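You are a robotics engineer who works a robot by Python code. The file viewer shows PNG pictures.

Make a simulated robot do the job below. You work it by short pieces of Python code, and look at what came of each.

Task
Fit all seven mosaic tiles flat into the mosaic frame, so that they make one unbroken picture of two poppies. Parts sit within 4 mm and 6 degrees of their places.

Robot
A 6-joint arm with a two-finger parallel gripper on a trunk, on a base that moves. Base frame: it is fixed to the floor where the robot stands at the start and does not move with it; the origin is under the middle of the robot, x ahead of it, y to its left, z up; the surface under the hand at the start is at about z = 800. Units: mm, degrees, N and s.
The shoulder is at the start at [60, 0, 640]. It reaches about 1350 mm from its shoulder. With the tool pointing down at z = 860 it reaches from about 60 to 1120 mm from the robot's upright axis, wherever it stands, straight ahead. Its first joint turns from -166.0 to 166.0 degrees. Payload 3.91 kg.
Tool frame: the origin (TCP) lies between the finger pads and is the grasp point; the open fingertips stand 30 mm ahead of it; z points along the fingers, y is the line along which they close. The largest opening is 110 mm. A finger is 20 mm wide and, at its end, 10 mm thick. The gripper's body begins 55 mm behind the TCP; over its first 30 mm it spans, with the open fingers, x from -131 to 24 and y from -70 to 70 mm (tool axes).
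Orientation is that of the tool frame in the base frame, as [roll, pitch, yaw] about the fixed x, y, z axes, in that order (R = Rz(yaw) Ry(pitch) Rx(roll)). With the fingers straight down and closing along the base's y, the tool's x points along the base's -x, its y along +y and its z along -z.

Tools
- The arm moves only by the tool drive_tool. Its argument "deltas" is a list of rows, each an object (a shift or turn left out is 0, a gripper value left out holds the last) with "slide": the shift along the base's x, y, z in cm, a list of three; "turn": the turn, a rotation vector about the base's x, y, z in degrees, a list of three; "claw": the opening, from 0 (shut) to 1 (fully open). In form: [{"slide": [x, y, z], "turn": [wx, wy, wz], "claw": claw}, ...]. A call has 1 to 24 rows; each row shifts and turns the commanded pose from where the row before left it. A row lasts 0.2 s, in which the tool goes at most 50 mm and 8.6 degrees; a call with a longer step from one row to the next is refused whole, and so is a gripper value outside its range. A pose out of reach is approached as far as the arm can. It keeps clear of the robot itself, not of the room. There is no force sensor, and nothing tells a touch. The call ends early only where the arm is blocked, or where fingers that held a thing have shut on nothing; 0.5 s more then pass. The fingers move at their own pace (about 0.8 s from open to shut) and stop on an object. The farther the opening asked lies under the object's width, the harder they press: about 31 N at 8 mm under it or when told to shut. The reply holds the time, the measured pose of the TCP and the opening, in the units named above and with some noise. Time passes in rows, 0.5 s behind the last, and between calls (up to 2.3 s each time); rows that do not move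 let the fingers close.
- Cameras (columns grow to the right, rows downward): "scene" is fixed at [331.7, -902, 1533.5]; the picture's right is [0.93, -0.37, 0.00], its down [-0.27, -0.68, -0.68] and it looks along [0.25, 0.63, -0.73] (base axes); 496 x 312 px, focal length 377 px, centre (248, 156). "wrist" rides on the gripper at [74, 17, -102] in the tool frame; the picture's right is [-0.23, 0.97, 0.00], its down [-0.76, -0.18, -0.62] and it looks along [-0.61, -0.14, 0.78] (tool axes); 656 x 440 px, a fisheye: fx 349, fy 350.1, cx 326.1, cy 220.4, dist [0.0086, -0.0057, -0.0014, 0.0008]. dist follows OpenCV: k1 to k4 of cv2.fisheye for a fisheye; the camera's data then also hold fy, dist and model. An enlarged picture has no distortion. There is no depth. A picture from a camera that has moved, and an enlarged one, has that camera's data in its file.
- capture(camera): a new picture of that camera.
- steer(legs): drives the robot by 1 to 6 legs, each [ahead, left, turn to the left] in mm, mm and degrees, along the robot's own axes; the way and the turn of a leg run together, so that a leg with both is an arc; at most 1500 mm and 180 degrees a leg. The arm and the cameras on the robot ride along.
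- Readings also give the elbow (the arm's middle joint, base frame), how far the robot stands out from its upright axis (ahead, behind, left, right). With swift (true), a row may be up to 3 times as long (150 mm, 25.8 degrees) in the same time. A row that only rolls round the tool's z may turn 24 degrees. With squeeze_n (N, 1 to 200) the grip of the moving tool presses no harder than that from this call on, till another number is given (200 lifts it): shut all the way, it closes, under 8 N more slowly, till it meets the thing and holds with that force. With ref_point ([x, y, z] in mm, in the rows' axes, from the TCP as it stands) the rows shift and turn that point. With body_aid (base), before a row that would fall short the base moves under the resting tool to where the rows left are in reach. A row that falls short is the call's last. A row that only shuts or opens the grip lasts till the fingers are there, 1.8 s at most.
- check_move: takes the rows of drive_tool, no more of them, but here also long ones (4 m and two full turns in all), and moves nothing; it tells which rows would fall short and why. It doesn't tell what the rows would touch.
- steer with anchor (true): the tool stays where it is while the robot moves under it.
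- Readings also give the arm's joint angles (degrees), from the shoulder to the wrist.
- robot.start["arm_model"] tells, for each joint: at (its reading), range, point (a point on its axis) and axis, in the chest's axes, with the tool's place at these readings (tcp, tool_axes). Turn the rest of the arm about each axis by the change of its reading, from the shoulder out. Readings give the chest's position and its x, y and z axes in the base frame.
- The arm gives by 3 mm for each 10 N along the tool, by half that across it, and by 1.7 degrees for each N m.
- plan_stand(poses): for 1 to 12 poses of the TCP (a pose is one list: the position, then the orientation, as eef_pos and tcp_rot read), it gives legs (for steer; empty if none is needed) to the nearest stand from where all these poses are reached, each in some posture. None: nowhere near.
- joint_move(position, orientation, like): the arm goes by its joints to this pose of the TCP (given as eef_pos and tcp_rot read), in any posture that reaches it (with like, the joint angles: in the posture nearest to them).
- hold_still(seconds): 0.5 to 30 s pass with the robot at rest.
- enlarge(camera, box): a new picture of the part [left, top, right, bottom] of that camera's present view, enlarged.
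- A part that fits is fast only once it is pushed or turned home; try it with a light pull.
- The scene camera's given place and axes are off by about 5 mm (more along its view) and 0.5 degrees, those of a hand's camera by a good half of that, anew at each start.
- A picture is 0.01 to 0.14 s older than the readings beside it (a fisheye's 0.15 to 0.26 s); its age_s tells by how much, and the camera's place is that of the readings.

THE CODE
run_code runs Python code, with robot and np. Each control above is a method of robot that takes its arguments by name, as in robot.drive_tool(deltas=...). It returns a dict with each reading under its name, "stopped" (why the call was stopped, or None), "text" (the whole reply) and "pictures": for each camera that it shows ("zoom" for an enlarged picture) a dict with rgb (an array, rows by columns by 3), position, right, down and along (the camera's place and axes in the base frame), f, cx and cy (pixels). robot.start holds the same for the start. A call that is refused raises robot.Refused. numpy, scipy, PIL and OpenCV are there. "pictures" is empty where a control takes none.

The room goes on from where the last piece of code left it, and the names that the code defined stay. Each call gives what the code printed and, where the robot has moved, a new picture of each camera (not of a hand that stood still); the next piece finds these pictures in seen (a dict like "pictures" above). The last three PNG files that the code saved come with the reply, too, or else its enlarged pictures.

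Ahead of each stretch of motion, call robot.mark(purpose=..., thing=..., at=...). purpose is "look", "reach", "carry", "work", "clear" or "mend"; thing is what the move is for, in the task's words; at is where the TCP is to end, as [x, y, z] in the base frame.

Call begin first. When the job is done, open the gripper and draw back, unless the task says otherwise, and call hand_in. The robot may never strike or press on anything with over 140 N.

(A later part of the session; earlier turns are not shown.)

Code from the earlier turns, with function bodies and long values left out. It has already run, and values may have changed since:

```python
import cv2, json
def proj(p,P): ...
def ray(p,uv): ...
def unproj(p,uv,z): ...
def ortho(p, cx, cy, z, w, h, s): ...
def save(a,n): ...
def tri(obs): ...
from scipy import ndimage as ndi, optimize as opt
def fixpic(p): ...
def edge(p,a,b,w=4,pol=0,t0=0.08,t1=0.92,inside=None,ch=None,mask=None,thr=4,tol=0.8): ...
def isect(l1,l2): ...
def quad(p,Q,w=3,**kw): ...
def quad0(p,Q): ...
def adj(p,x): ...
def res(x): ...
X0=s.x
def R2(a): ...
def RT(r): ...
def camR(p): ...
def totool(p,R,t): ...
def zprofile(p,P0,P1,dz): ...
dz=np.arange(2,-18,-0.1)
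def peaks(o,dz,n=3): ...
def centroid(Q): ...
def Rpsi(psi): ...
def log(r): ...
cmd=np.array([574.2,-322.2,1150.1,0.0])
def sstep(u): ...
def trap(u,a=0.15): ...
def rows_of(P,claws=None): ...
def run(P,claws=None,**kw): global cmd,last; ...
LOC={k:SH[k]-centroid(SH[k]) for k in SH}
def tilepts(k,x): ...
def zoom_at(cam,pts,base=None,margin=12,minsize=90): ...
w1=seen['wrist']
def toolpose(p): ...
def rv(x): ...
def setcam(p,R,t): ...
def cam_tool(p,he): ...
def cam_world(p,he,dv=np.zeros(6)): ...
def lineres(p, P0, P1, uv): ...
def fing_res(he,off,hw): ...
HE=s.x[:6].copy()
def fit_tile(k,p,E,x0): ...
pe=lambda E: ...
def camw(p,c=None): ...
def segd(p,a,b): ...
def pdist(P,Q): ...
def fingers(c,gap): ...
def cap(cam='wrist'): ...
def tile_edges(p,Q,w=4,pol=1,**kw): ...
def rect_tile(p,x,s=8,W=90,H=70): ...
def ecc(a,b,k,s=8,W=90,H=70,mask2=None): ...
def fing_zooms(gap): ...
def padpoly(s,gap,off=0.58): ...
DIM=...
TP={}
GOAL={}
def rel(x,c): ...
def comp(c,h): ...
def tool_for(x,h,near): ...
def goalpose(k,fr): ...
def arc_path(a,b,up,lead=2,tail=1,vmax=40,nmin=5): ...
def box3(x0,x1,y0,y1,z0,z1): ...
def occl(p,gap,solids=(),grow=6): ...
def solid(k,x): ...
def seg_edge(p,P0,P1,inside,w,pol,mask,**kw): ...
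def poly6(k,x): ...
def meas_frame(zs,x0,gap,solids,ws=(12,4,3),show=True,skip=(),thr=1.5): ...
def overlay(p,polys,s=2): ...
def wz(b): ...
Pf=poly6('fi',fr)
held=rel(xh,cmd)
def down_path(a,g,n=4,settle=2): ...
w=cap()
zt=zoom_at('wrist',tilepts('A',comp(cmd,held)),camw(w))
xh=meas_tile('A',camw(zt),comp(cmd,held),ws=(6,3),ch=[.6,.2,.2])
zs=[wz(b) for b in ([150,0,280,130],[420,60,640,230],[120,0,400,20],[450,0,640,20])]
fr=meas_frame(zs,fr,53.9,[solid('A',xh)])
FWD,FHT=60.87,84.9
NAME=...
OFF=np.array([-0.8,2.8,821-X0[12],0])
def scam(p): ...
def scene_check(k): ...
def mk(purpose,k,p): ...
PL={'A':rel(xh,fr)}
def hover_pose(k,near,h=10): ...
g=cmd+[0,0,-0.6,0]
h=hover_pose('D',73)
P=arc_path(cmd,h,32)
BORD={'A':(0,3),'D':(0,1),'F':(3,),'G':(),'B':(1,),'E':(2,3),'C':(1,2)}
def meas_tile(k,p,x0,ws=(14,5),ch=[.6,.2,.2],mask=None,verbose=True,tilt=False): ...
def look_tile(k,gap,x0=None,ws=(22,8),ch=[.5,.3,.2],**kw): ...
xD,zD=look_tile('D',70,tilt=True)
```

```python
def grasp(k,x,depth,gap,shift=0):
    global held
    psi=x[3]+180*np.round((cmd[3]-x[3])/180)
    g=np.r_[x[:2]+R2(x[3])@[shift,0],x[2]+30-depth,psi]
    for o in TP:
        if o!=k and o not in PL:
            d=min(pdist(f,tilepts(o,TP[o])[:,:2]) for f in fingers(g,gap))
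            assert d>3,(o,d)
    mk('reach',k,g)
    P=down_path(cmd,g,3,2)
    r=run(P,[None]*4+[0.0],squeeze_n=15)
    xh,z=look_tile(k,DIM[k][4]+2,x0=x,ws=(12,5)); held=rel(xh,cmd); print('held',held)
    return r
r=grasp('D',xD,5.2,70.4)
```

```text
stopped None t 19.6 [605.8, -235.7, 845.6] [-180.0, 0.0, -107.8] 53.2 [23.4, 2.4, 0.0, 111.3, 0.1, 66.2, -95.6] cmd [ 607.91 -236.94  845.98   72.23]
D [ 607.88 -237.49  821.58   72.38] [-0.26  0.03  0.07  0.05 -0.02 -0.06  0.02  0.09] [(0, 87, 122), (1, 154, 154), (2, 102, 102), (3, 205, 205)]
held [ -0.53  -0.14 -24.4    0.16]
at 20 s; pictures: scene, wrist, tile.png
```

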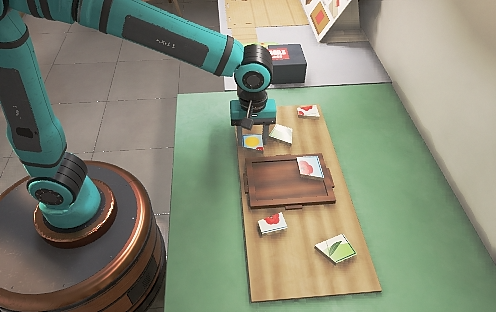

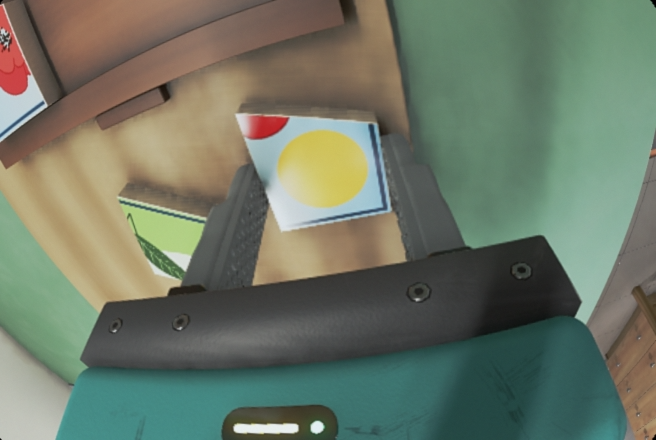

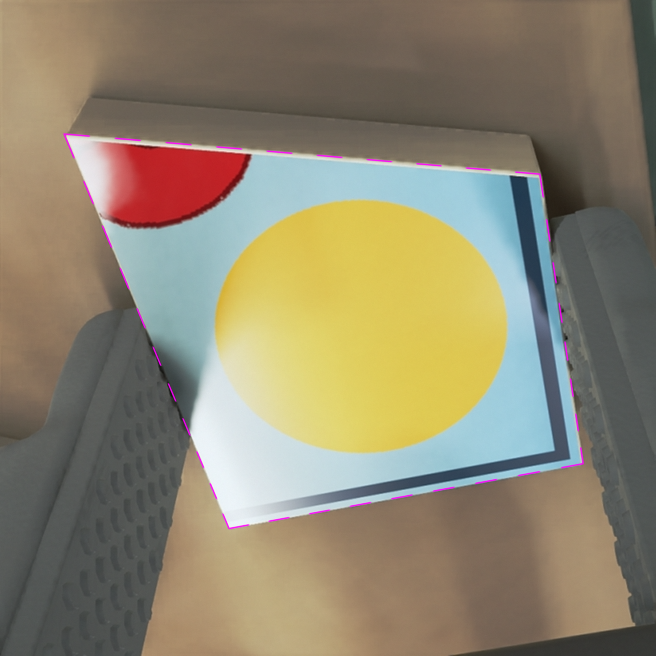

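```python
FR=np.array([642.6,-386.4,820.5,-106.3])
def placed_solids(fr): return [solid(k,comp(fr,np.r_[PL[k][:2],7.2,PL[k][3]])) for k in PL]
def frame_zooms(w,fr):
    zs=[];p=camw(w)
    for P in list(tilepts('fi',fr)):
        u,v=proj(p,P); u=np.clip(u,60,596)
        if v<40: zs.append(wz([int(max(0,u-130)),0,int(min(656,u+130)),20 if v<0 else 80]))
        else:
            v=min(v,230); zs.append(wz([int(max(0,u-110)),int(max(0,v-150)),int(min(656,u+110)),int(v+60)]))
    return zs
def look_place(k,fr0,ws=(18,6,3),skip=()):
    global held,xh,fr,zs,zt
    w=cap(); xh,zt=look_tile(k,DIM[k][4]+2,x0=comp(cmd,held),ws=(6,),tilt=True); print('held',rel(xh,cmd),'was',held); held=rel(xh,cmd)
    zs=frame_zooms(w,fr0)
    fr=meas_frame(zs,fr0,DIM[k][4],[solid(k,xh)]+placed_solids(fr0),ws=ws,skip=skip)
    print('tile in frame',rel(xh,fr),'goal',GOAL[k])
def carry(k,near,above=17):
    hov=tool_for(goalpose(k,FR),held,near); mk('carry',k,hov); hov=hov+[0,0,above,0]
    P=arc_path(cmd,hov,42)
    if len(P)>24: P=arc_path(cmd,hov,42,tail=0)
    t=robot.check_move(deltas=rows_of(P))['text']; assert t.startswith('every row is in reach'),t
    if len(P)<=22: r=run(np.vstack([P,hov,hov]))
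    else: r=run(P); robot.hold_still(seconds=0.5)
    look_place(k,FR)
carry('D',-106)
```

```text
stopped None t 25.1 [685.6, -432.5, 867.8] [-179.8, 0.0, 73.7] 53.2 [34.7, 17.3, 0.0, 89.6, 0.0, 73.1, 71.7] cmd [ 688.24 -434.26  869.1  -106.46]
D [ 688.14 -433.49  844.82 -106.2 ] [-0.2   0.1   0.01  0.03  0.04 -0.08  0.01  0.03] [(0, 78, 122), (1, 153, 153), (2, 103, 103), (3, 162, 204)]
   with tilt [ 688.02 -433.56  844.53 -106.02   -0.5    -0.01]
held [ -0.71  -0.32 -24.28   0.26] was [ -0.53  -0.14 -24.4    0.16]
frame [ 642.47 -387.36  821.46 -106.46    0.36   -0.06] rms 0.113
  0fo0:192/317(0.09,-0.01) 0fo3:70/70(-0.02,0.02) 1fo0:159/166(0.01,0.06) 2fi1:66/66(-0.16,-0.16) 2fi2:256/256(0.21,0.02) 2fi3:76/76(-0.10,-0.02) 2fo1:60/60(-0.05,-0.03) 2fo2:188/298(0.31,0.01) 3fi2:67/67(0.05,-0.06) 3fi3:136/136(-0.13,0.03) 3fo2:78/93(0.06,-0.03) 3fo3:147/209(-0.27,0.01)
tile in frame [31.3  56.86 23.35  0.26] goal [32.59 57.1 ]
at 26 s; pictures: scene, wrist, tile.png, frame.png
```

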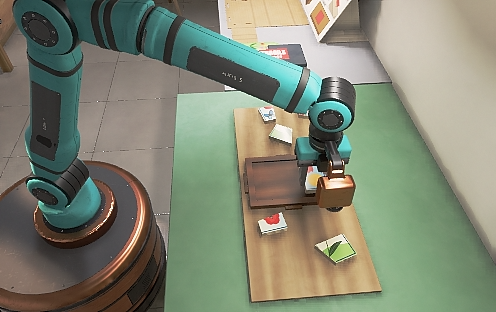

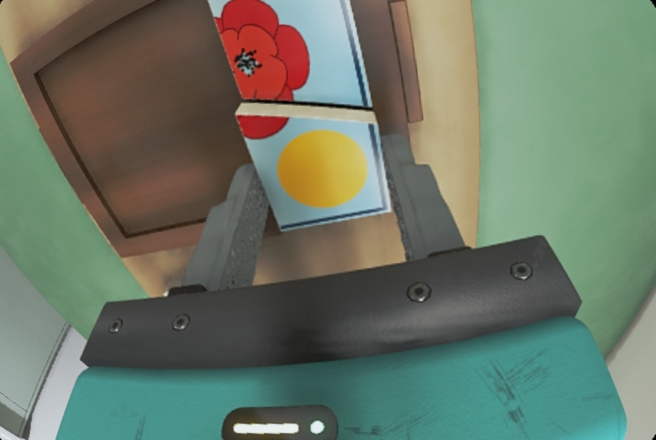

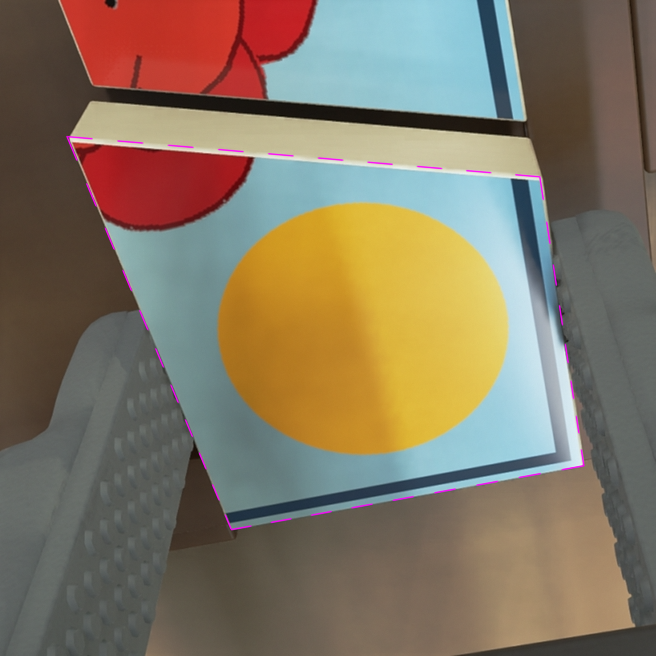

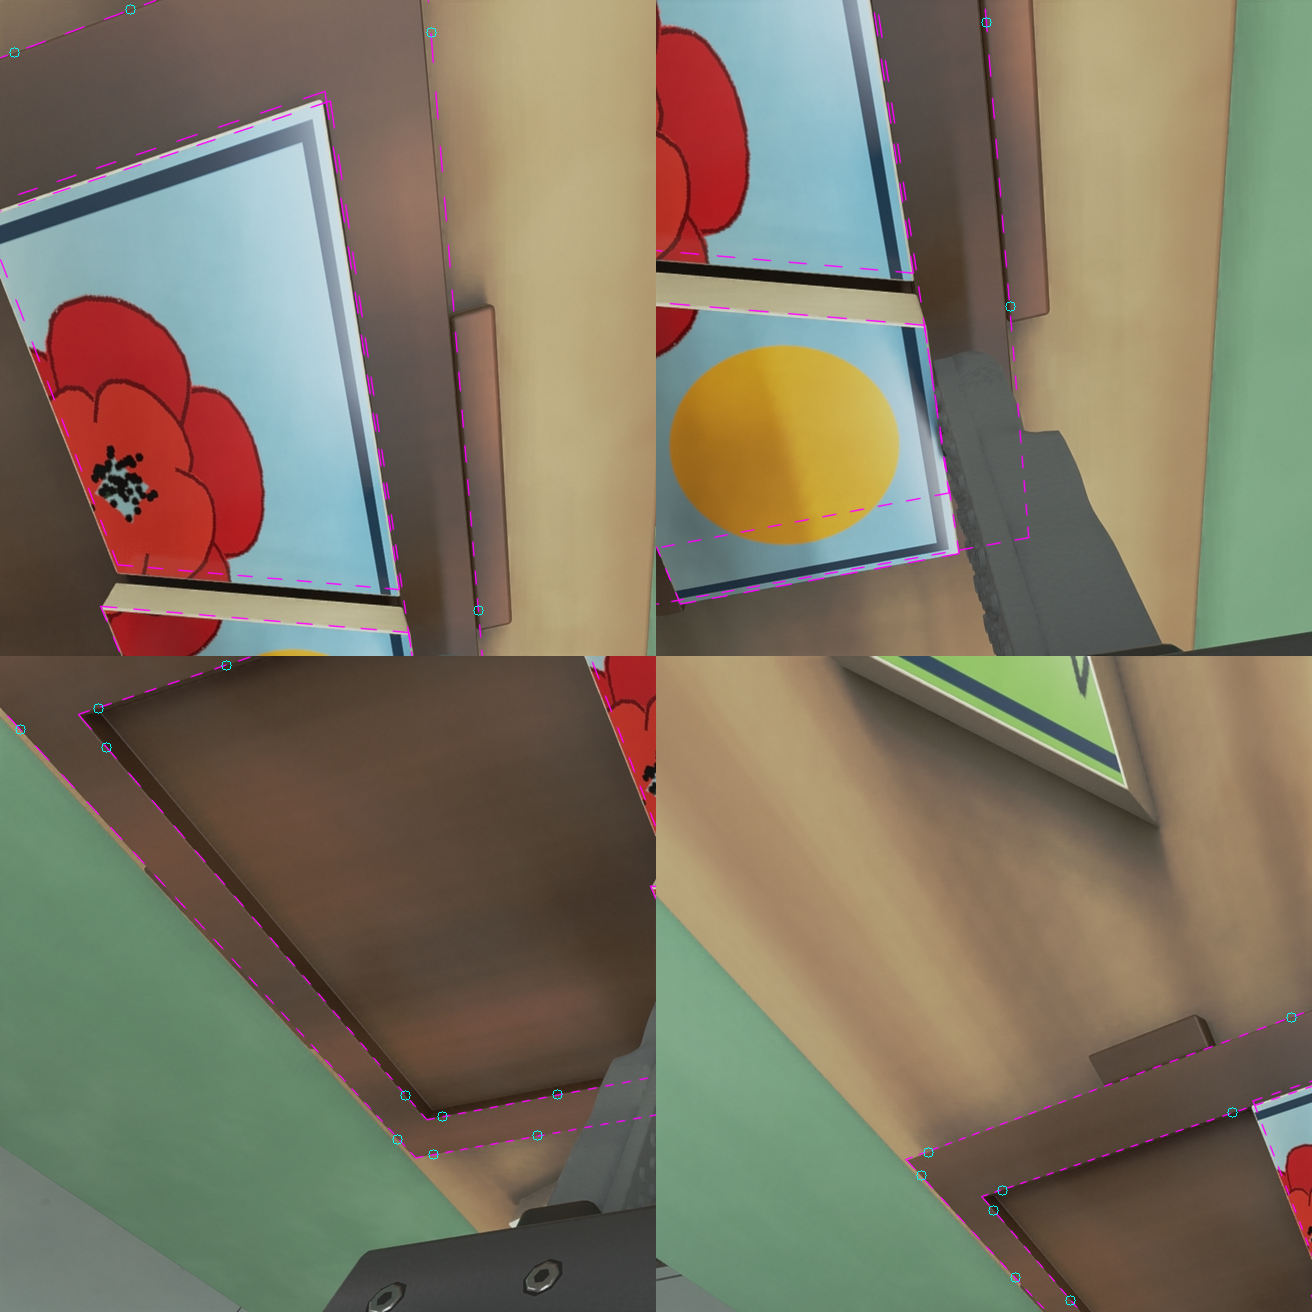

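```python
def meas_frame(zs,x0,gap,solids,ws=(12,4,3),show=True,skip=(),thr=1.5):
    x=np.r_[x0[:4],0,0]; cams=[camw(z) for z in zs]; masks=[occl(z,gap,solids,grow=8) for z in zs]
    for w in ws:
        O=[]
        for j,(p,m) in enumerate(zip(cams,masks)):
            for k in ('fi','fo'):
                P=poly6(k,x)
                for i in range(4):
                    if (j,k,i) in skip or (k,i) in skip: continue
                    a,b=P[i],P[(i+1)%4]; d=(b-a)/np.linalg.norm(b-a); out=np.array([-d[1],d[0],0])
                    if (p['position']-a)@out>-3: continue
                    for s0,s1 in ([(a,b)] if k=='fi' else [(a,(a+b)/2-26*d),((a+b)/2+26*d,b)]):
                        e=seg_edge(p,s0,s1,P.mean(0),w,-1,m,thr=thr)
                        if e is not None and e[2]>=15 and e[2]>0.5*e[3]: O.append((j,k,i,e))
        def f(x):
            P={k:poly6(k,x) for k in ('fi','fo')}
            return np.concatenate([lineres(cams[j],P[k][i],P[k][(i+1)%4],e[0]) for j,k,i,e in O]+[x[4:6]/0.2*0.07])
        x=opt.least_squares(f,x,loss='cauchy' if w<6 else 'soft_l1',f_scale=0.15).x
    rs=f(x)
    print('frame',x,'rms',rs.std().round(3)); print('  '+' '.join(f"{j}{k}{i}:{e[2]}/{e[3]}({rs[2*n]:.2f},{rs[2*n+1]:.2f})" for n,(j,k,i,e) in enumerate(O)))
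    if show:
        ims=[]
        for j,p in enumerate(cams):
            im=overlay(p,[poly6('fi',x),poly6('fo',x)]+[S[:4] for S in placed_solids(x)],1)
            for jj,k,i,e in O:
                if jj==j:
                    for q in e[0]: cv2.circle(im,(int(round(q[0])),int(round(q[1]))),5,(0,255,255),1)
            ims.append(im)
        if len(ims)%2: ims.append(ims[0]*0)
        save(np.vstack([np.hstack(ims[i:i+2]) for i in range(0,len(ims),2)]),'frame.png')
    return x
def infr(x,fr):
    o=rel(x,fr); o[2]-=(rv([fr[4],fr[5],0])@np.r_[x[:2]-fr[:2],0])[2]; o[3]=(o[3]+180)%360-180; return o
def goalpose(k,fr):
    x=comp(fr,np.r_[GOAL[k],7.2,0])
    if len(fr)>4: x[2]+=(rv([fr[4],fr[5],0])@np.r_[x[:2]-fr[:2],0])[2]
    return x
def meas_placed(k,hk,gap=None):
    x0=comp(fr,np.r_[PL[k][:2],7.2,PL[k][3]]); best=None
    for z in zs:
        P=tilepts(k,x0); L=np.vstack([P[i]+(P[(i+1)%4]-P[i])*np.linspace(0,1,10)[:,None] for i in range(4)])
        uv=proj(camw(z),L); sc_=((uv>5)&(uv<650)).all(1).reshape(4,10).sum(1); sc_=sc_.min()*10+sc_.sum()
        if best is None or sc_>best[0]: best=(sc_,z)
    z=best[1]; x=meas_tile(k,camw(z),x0,ws=(6,),mask=occl(z,gap or DIM[hk][4],[solid(hk,xh)] if hk else [],grow=3))
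    print('  placed',k,infr(x,fr),'was',PL[k]); return x
fr=meas_frame(zs,fr,53.9,[solid('D',xh)]+placed_solids(fr),ws=(12,5,3)); print(infr(xh,fr))
xa=meas_placed('A','D')
g=tool_for(goalpose('D',fr),held,cmd[3]); print(g-cmd, pdist(tilepts('A',xa)[:,:2],tilepts('D',goalpose('D',fr))[:,:2]))
```

```text
frame [ 641.85 -387.06  820.94 -106.36    0.12    0.06] rms 0.036
  0fo0:153/168(-0.01,0.03) 0fo3:71/71(-0.00,0.01) 2fi1:66/66(-0.00,-0.08) 2fi2:255/255(-0.04,-0.01) 2fi3:76/76(0.02,0.03) 2fo1:63/63(0.04,-0.02) 2fo2:73/73(0.03,0.05) 2fo2:103/113(0.04,0.04) 3fi2:67/67(-0.05,-0.08) 3fi3:135/135(-0.03,-0.02) 3fo2:82/88(0.03,0.02) 3fo3:89/89(-0.05,-0.04) 3fo3:43/43(0.01,0.02)
[31.51 57.49 24.02  0.16]
A [ 704.78 -376.44  829.53  253.93] [ 0.03  0.   -0.03 -0.    0.03  0.01 -0.01 -0.02] [(0, 221, 221), (1, 123, 123), (2, 141, 141), (3, 153, 153)]
  placed A [-27.92  57.39   8.63   0.28] was [-28.    57.32   7.89 359.85]
[ -0.68  -0.93 -16.82  -0.16] 1.826225582787154
at 26 s; pictures: frame.png
```

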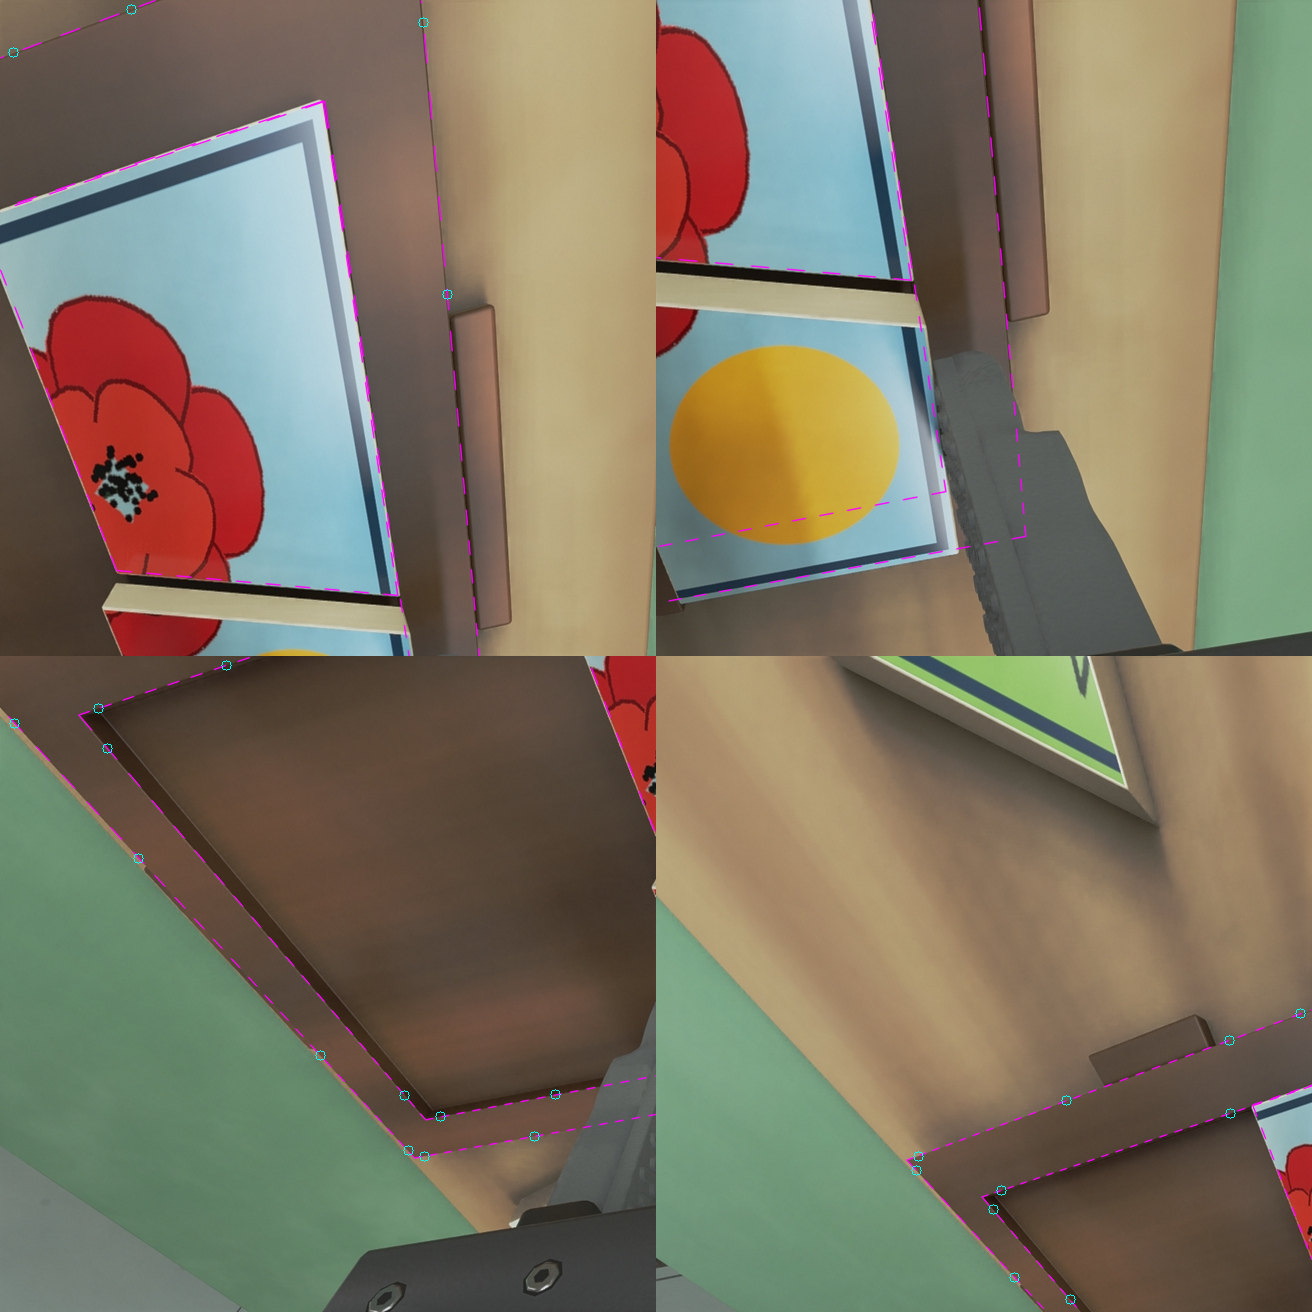

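```python
ZT=8.0
PL['A']=np.r_[infr(xa,fr)[:2],ZT,0.15]
def goalpose(k,fr):
    x=comp(fr,np.r_[GOAL[k],ZT,0])
    if len(fr)>4: x[2]+=(rv([fr[4],fr[5],0])@np.r_[x[:2]-fr[:2],0])[2]
    return x
def placed_solids(fr): return [solid(k,comp(fr,np.r_[PL[k][:2],ZT,PL[k][3]])) for k in PL]
GOAL['D'][0]-=0.3
def lower(k,extra=0):
    h=held.copy(); h[3]=180*np.round(h[3]/180)+0.5*(h[3]-180*np.round(h[3]/180))
    g=tool_for(goalpose(k,fr),h,cmd[3])+[0,0,extra,0]; print('delta',g-cmd); mk('carry',k,g)
    r=run(down_path(cmd,g)); look_place(k,fr,ws=(10,5,3)); print('in frame',infr(xh,fr))
lower('D'); xa=meas_placed('A','D')
```

```text
delta [ -0.59  -0.64 -16.02  -0.03]
stopped None t 27.0 [683.6, -434.2, 853.7] [-179.8, 0.1, 73.6] 53.2 [34.8, 17.6, 0.0, 90.9, 0.0, 71.5, 71.6] cmd [ 687.65 -434.9   853.08 -106.49]
D [ 687.59 -434.18  828.67 -106.27] [-0.26  0.1   0.04  0.01  0.04 -0.08 -0.01  0.06] [(0, 72, 121), (1, 152, 152), (2, 103, 103), (3, 203, 203)]
   with tilt [ 687.41 -434.27  828.29 -106.     -0.68   -0.14]
held [ -0.67  -0.26 -24.41   0.21] was [ -0.71  -0.32 -24.28   0.26]
frame [ 642.37 -386.27  820.23 -106.41   -0.03   -0.19] rms 0.037
  0fo0:150/165(-0.01,0.02) 1fo1:138/138(0.05,-0.02) 2fi1:67/67(-0.02,-0.07) 2fi2:268/268(-0.07,-0.00) 2fi3:101/101(0.00,0.02) 2fo1:65/65(0.03,0.00) 2fo2:75/75(0.06,0.01) 2fo2:88/98(0.03,0.07) 3fi2:75/75(-0.05,-0.07) 3fi3:145/145(0.00,-0.00) 3fo2:93/99(0.02,0.02) 3fo3:93/96(-0.05,-0.02) 3fo3:62/62(-0.00,0.02)
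tile in frame [33.18 56.92  8.44  0.14] goal [32.29 57.1 ]
in frame [33.18 56.92  8.26  0.14]
A [ 705.34 -375.71  828.83 -106.13] [ 0.   -0.    0.   -0.   -0.01  0.01] [(0, 249, 249), (2, 109, 109), (3, 153, 153)]
  placed A [-27.93  57.42   8.4    0.29] was [-27.92  57.39   8.     0.15]
at 27 s; pictures: scene, wrist, tile.png, frame.png
```

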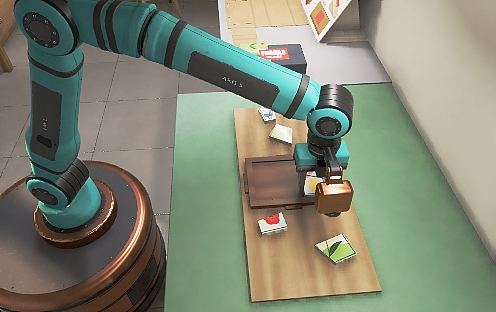

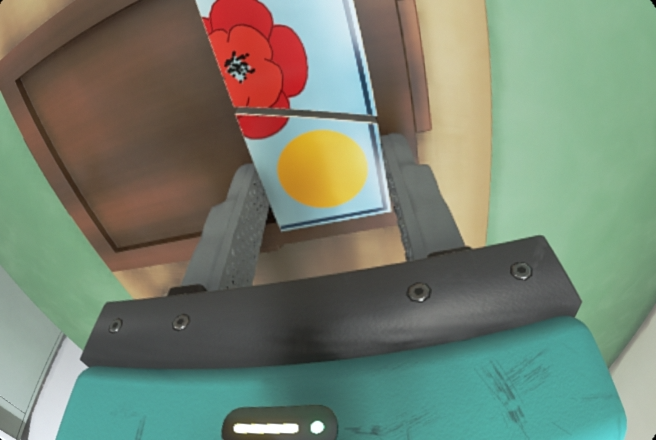

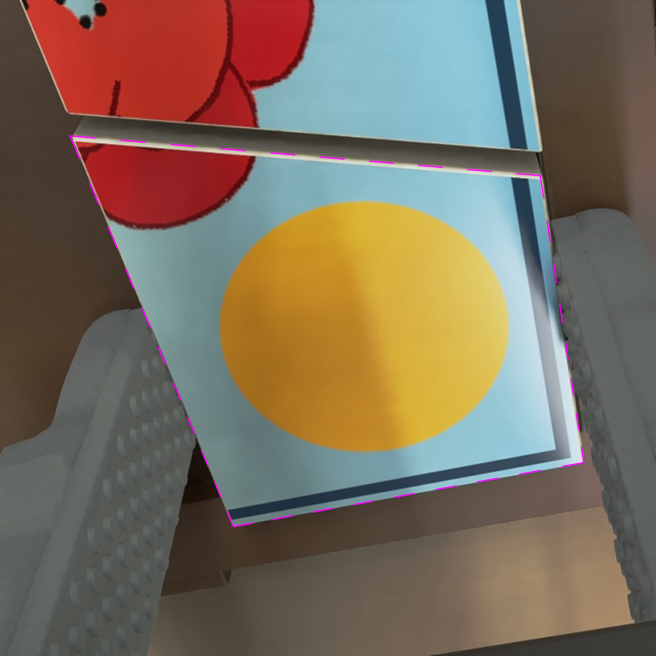

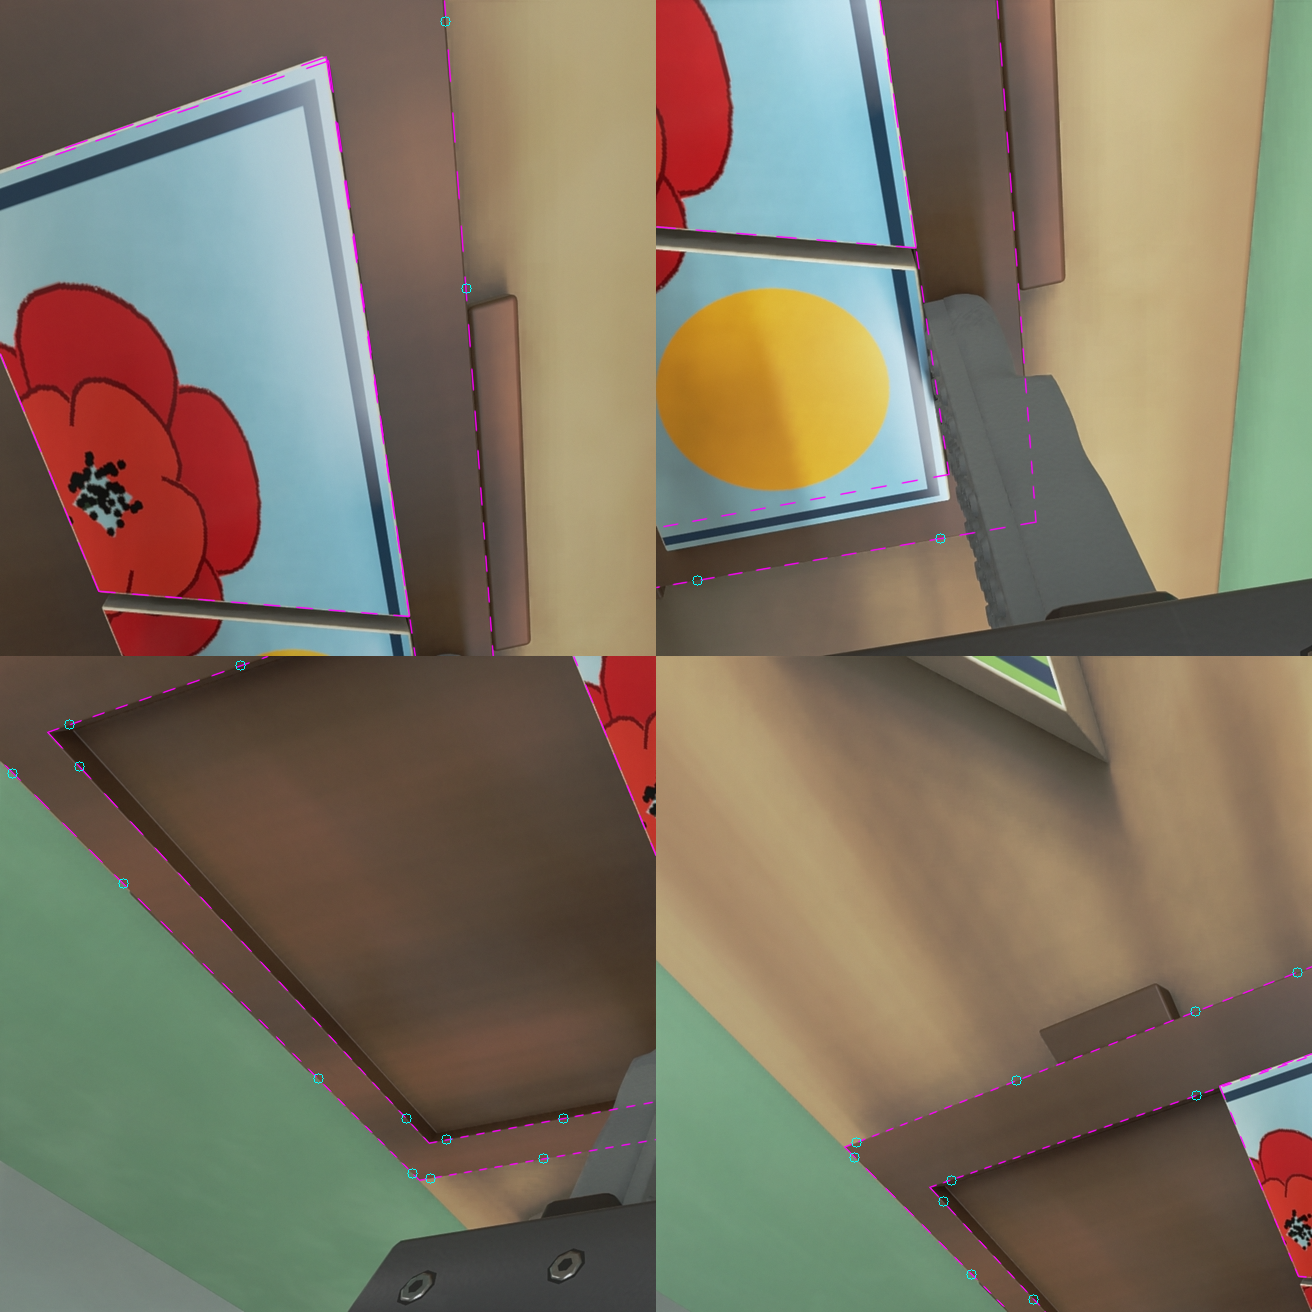

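```python
def release_and_next(k,nxt,near,adjust=(0,0,0),gap=70):
    global xN
    if nxt: assert scene_check(nxt)
    PL[k]=infr(xh,fr)+[adjust[0],adjust[1],0,0]
    g=cmd+np.r_[R2(fr[3])@np.array(adjust[:2],float),adjust[2],0]
    mk('clear',k,g)
    if any(adjust): run([g,g,g],[None,None,gap/110])
    else: run([g],[gap/110])
    if nxt:
        h=hover_pose(nxt,near); mk('reach',nxt,h-[0,0,15,0])
        P=arc_path(cmd,h,32); r=run(np.vstack([P,h,h]))
        xN,_=look_tile(nxt,gap,tilt=True); print('expected',TP[nxt])
release_and_next('D','E',-50,adjust=(-0.8,0,0))
```

```text
E scene [(0, 43, 43, array([0.1, 0.1])), (1, 38, 38, array([0.14, 0.02])), (2, 63, 63, array([0.02, 0.06])), (3, 37, 37, array([0.12, 0.07]))]
stopped None t 28.1 [684.8, -433.8, 853.0] [180.0, 0.0, 73.5] 70.3 [34.8, 17.5, 0.0, 91.0, 0.1, 71.3, 71.7] cmd [ 687.87 -434.13  853.08 -106.49]
stopped None t 30.9 [692.7, -234.7, 858.8] [179.7, 0.1, 132.3] 70.3 [20.4, 9.4, 0.0, 101.2, 0.2, 69.1, 27.2] cmd [ 695.97 -234.52  861.    -47.64]
E [ 697.02 -235.58  821.5   -47.63] [-0.01 -0.12  0.06  0.05 -0.04 -0.04  0.05  0.04] [(0, 141, 141), (1, 111, 156), (2, 187, 188), (3, 186, 186)]
   with tilt [ 697.03 -235.66  821.35  -47.6    -0.09   -0.35]
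expected [ 695.97 -234.52  821.    -47.64]
at 31 s; pictures: scene, wrist, tile.png
```

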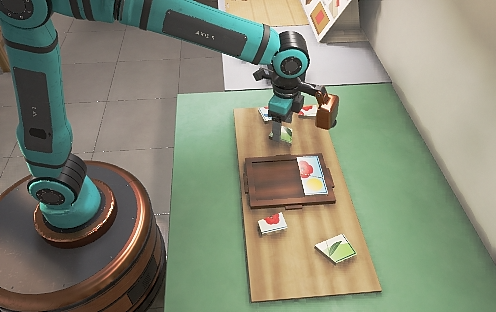

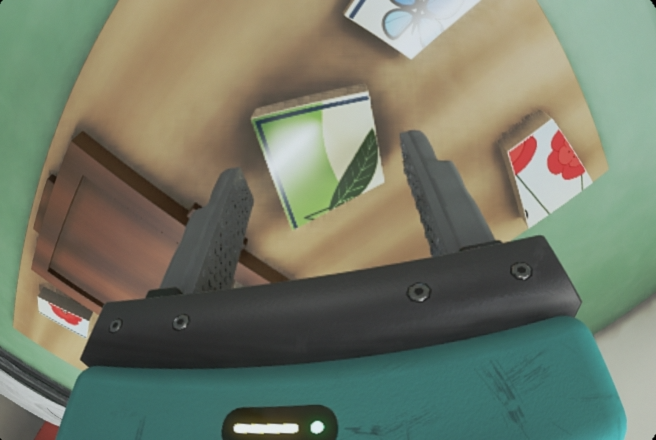

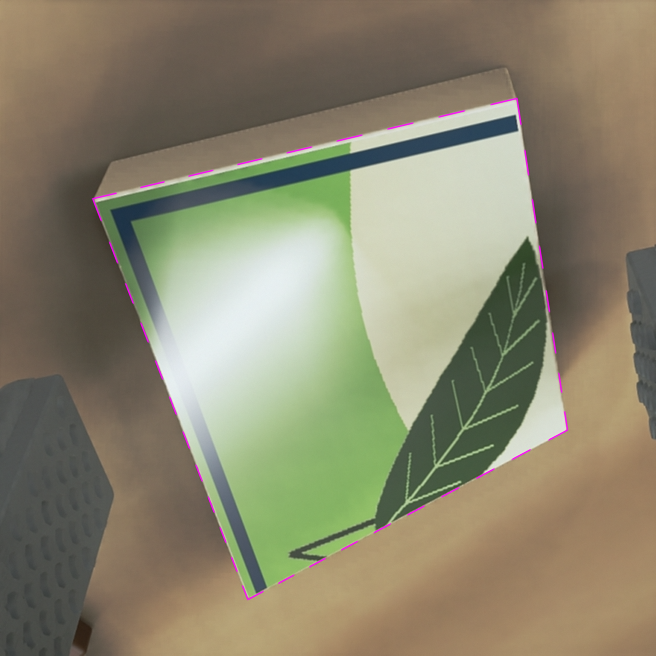

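```python
r=grasp('E',xN,5.0,70.4)
assert 50<r['finger_gap']<55 and -26.8<held[2]<-23.3
carry('E',-106,above=12)
```

```text
stopped None t 33.2 [694.4, -234.4, 846.1] [-179.9, 0.0, 132.3] 52.1 [20.3, 10.0, 0.0, 101.9, -0.1, 68.1, 27.4] cmd [ 697.02 -235.58  846.5   -47.63]
E [ 697.08 -235.78  821.39  -47.59] [ 0.05 -0.24 -0.01  0.11 -0.03 -0.03  0.02  0.05] [(0, 96, 135), (1, 51, 160), (2, 109, 109), (3, 196, 196)]
held [  0.19  -0.09 -25.11   0.05]
stopped None t 35.9 [592.9, -339.1, 865.8] [179.9, 0.0, 73.7] 52.1 [32.5, 5.3, 0.0, 105.7, 0.0, 68.7, 73.9] cmd [ 596.2  -340.26  865.61 -106.35]
E [ 596.21 -340.4   840.62 -106.32] [-0.05 -0.07  0.11  0.03 -0.03 -0.06  0.05  0.05] [(0, 77, 144), (1, 148, 160), (2, 109, 109), (3, 195, 195)]
   with tilt [ 596.15 -340.43  840.52 -106.26   -0.4    -0.26]
held [  0.13   0.05 -24.99   0.02] was [  0.19  -0.09 -25.11   0.05]
frame [ 649.9  -364.56  820.65 -106.52    0.04   -0.01] rms 0.018
  0fo0:15/15(0.04,-0.01) 1fo0:46/88(-0.02,-0.01) 2fi2:24/24(-0.02,0.02)
tile in frame [ -7.9  -58.34  19.97   0.2 ] goal [-31.08 -57.57]
at 36 s; pictures: scene, wrist, tile.png, frame.png
```

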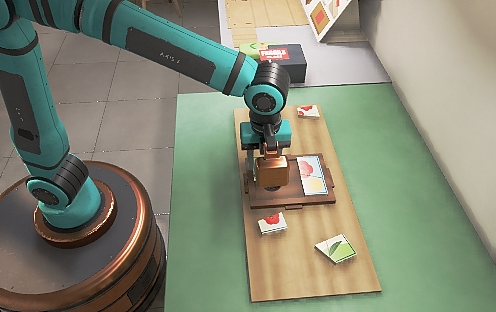

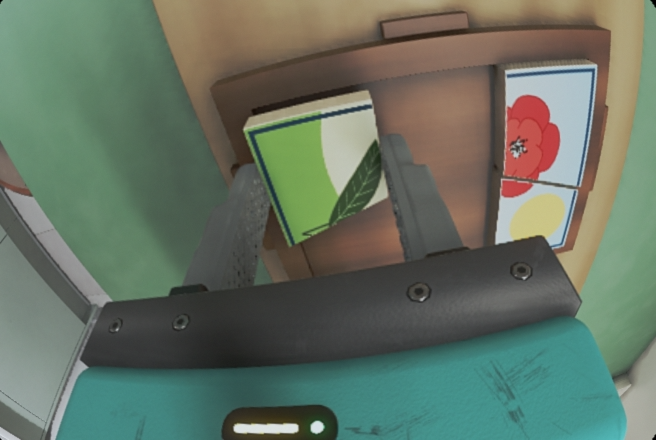

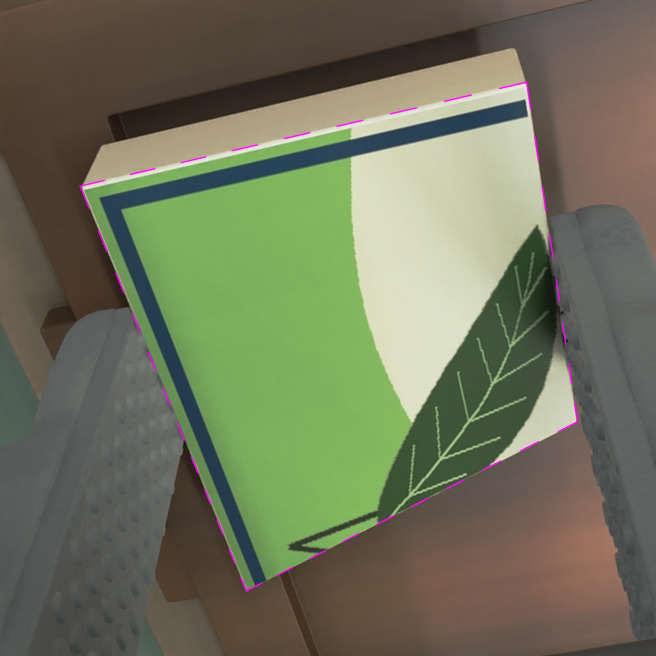

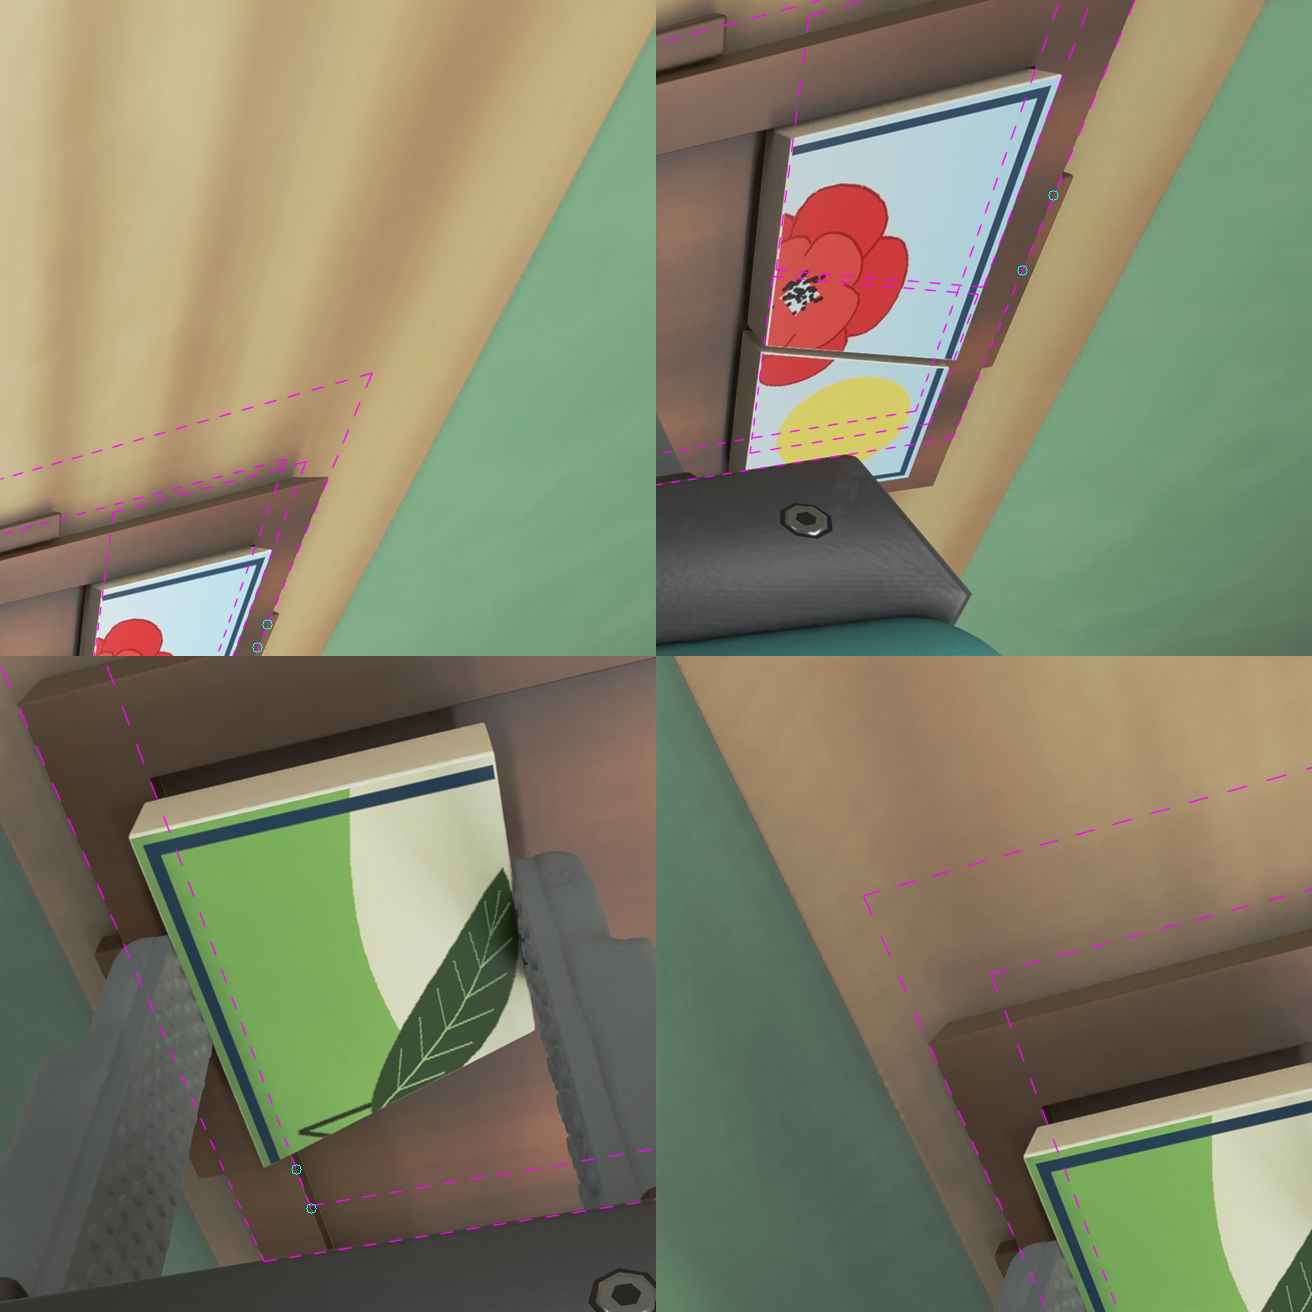

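```python
def occl(p,gap,solids=(),grow=6):
    m=np.zeros(p['rgb'].shape[:2],np.uint8); q=cam_tool(p,HE); qw=camw(p)
    L=[]
    for s in (-1,1):
        L+=[(q,box3(-11,11,s*(gap/2-0.3),s*(gap/2+12),10,30.3)),(q,box3(-12,12,s*(gap/2-0.3),s*(gap/2+18),-55,14))]
    L+=[(qw,S) for S in solids]
    for c,S in L:
        if ((S-c['position'])@c['along']).min()<5: continue
        cv2.fillConvexPoly(m,cv2.convexHull(np.round(proj(c,S)).astype(np.int32)),1)
    wt=cam_tool(w1,HE); S=wt['position']+100*ray(wt,np.array([(104,300),(320,270),(545,233),(584,305),(560,400),(130,400),(78,362.)]))
    cv2.fillConvexPoly(m,cv2.convexHull(np.round(proj(q,S)).astype(np.int32)),1)
    m=cv2.dilate(m,np.ones((2*grow+1,)*2,np.uint8)); H,W=m.shape
    return lambda C:m[np.clip(C[:,1].astype(int),0,H-1),np.clip(C[:,0].astype(int),0,W-1)]==0
def meas_frame(zs,x0,gap,solids,ws=(12,4,3),show=True,skip=(),thr=1.0):
    x=np.r_[x0[:4],0,0]; cams=[camw(z) for z in zs]; masks=[occl(z,gap,solids,grow=7) for z in zs]
    for w in ws:
        O=[]
        for j,(p,m) in enumerate(zip(cams,masks)):
            for k in ('fi','fo'):
                P=poly6(k,x)
                for i in range(4):
                    if (j,k,i) in skip or (k,i) in skip: continue
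                    a,b=P[i],P[(i+1)%4]; d=(b-a)/np.linalg.norm(b-a); out=np.array([-d[1],d[0],0])
                    pol=-1 if (p['position']-a)@out<-3 else (0 if k=='fi' else 1)
                    for s0,s1 in ([(a,b)] if k=='fi' else [(a,(a+b)/2-26*d),((a+b)/2+26*d,b)]):
                        e=seg_edge(p,s0,s1,P.mean(0),w,pol,m,thr=thr)
                        if e is not None and e[2]>=15 and e[2]>0.5*e[3]: O.append((j,k,i,e))
        def f(x):
            P={k:poly6(k,x) for k in ('fi','fo')}
            return np.concatenate([lineres(cams[j],P[k][i],P[k][(i+1)%4],e[0]) for j,k,i,e in O]+[x[4:6]/0.2*0.07,(x[:4]-x0[:4])*0.02])
        x=opt.least_squares(f,x,loss='cauchy' if w<6 else 'soft_l1',f_scale=0.15).x
    rs=f(x)
    print('frame',x,'rms',rs.std().round(3)); print('  '+' '.join(f"{j}{k}{i}:{e[2]}/{e[3]}({rs[2*n]:.2f},{rs[2*n+1]:.2f})" for n,(j,k,i,e) in enumerate(O)))
    if show:
        ims=[]
        for j,p in enumerate(cams):
            im=overlay(p,[poly6('fi',x),poly6('fo',x)]+[S[:4] for S in placed_solids(x)],1)
            for jj,k,i,e in O:
                if jj==j:
                    for q in e[0]: cv2.circle(im,(int(round(q[0])),int(round(q[1]))),5,(0,255,255),1)
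            ims.append(im)
        if len(ims)%2: ims.append(ims[0]*0)
        save(np.vstack([np.hstack(ims[i:i+2]) for i in range(0,len(ims),2)]),'frame.png')
    return x
def frame_zooms(w,fr):
    zs=[];p=camw(w)
    for P in list(tilepts('fi',fr)):
        u,v=proj(p,P); u=np.clip(u,100,546)
        if v<20: zs.append(wz([int(max(0,u-130)),0,int(min(656,u+130)),20 if v<0 else 80]))
        else:
            v=np.clip(v,100,220); zs.append(wz([int(u-100),int(v-100),int(u+100),int(v+100)]))
    return zs
look_place('E',FR,ws=(12,5,3)); print(infr(xh,fr)); meas_placed('A','E'); meas_placed('D','E')
```

```text
E [ 596.19 -340.41  840.6  -106.36] [ 0.01 -0.35  0.1   0.05 -0.05 -0.05  0.04  0.07] [(0, 83, 144), (1, 144, 160), (2, 108, 108), (3, 195, 195)]
   with tilt [ 596.03 -340.53  840.29 -106.34   -0.51   -0.15]
held [  0.15   0.04 -25.02  -0.01] was [  0.13   0.05 -24.99   0.02]
frame [ 643.29 -386.77  820.69 -106.48    0.04    0.03] rms 0.076
  0fi3:43/43(0.15,0.12) 0fo0:111/114(0.00,0.02) 0fo0:36/36(-0.00,0.00) 0fo3:169/169(-0.19,-0.20) 1fi3:24/24(0.13,0.13) 1fo0:30/34(0.00,0.02) 1fo0:68/68(-0.01,-0.02) 1fo1:16/16(0.00,0.01) 2fi2:39/39(-0.05,-0.02) 2fo2:34/34(0.03,0.05) 2fo2:70/75(0.02,-0.00) 3fi3:129/129(-0.00,0.02) 3fo2:111/113(-0.00,-0.01) 3fo3:199/199(-0.14,-0.16)
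tile in frame [-31.1  -58.32  19.9    0.12] goal [-31.08 -57.57]
[-31.1  -58.32  19.85   0.12]
A [ 705.84 -375.84  829.31 -106.14] [ 0.03 -0.01 -0.04  0.01  0.01  0.02  0.01 -0.03] [(0, 118, 118), (1, 73, 73), (2, 79, 79), (3, 105, 105)]
  placed A [-28.22  56.87   8.64   0.34] was [-27.92  57.39   8.     0.15]
D [ 687.87 -433.45  829.18 -106.54] [ 0.02 -0.02  0.03 -0.03 -0.04  0.04] [(0, 56, 56), (2, 58, 58), (3, 94, 94)]
  placed D [32.12 55.98  8.54 -0.06] was [32.38 56.92  8.26  0.14]
at 36 s; pictures: tile.png, frame.png
```

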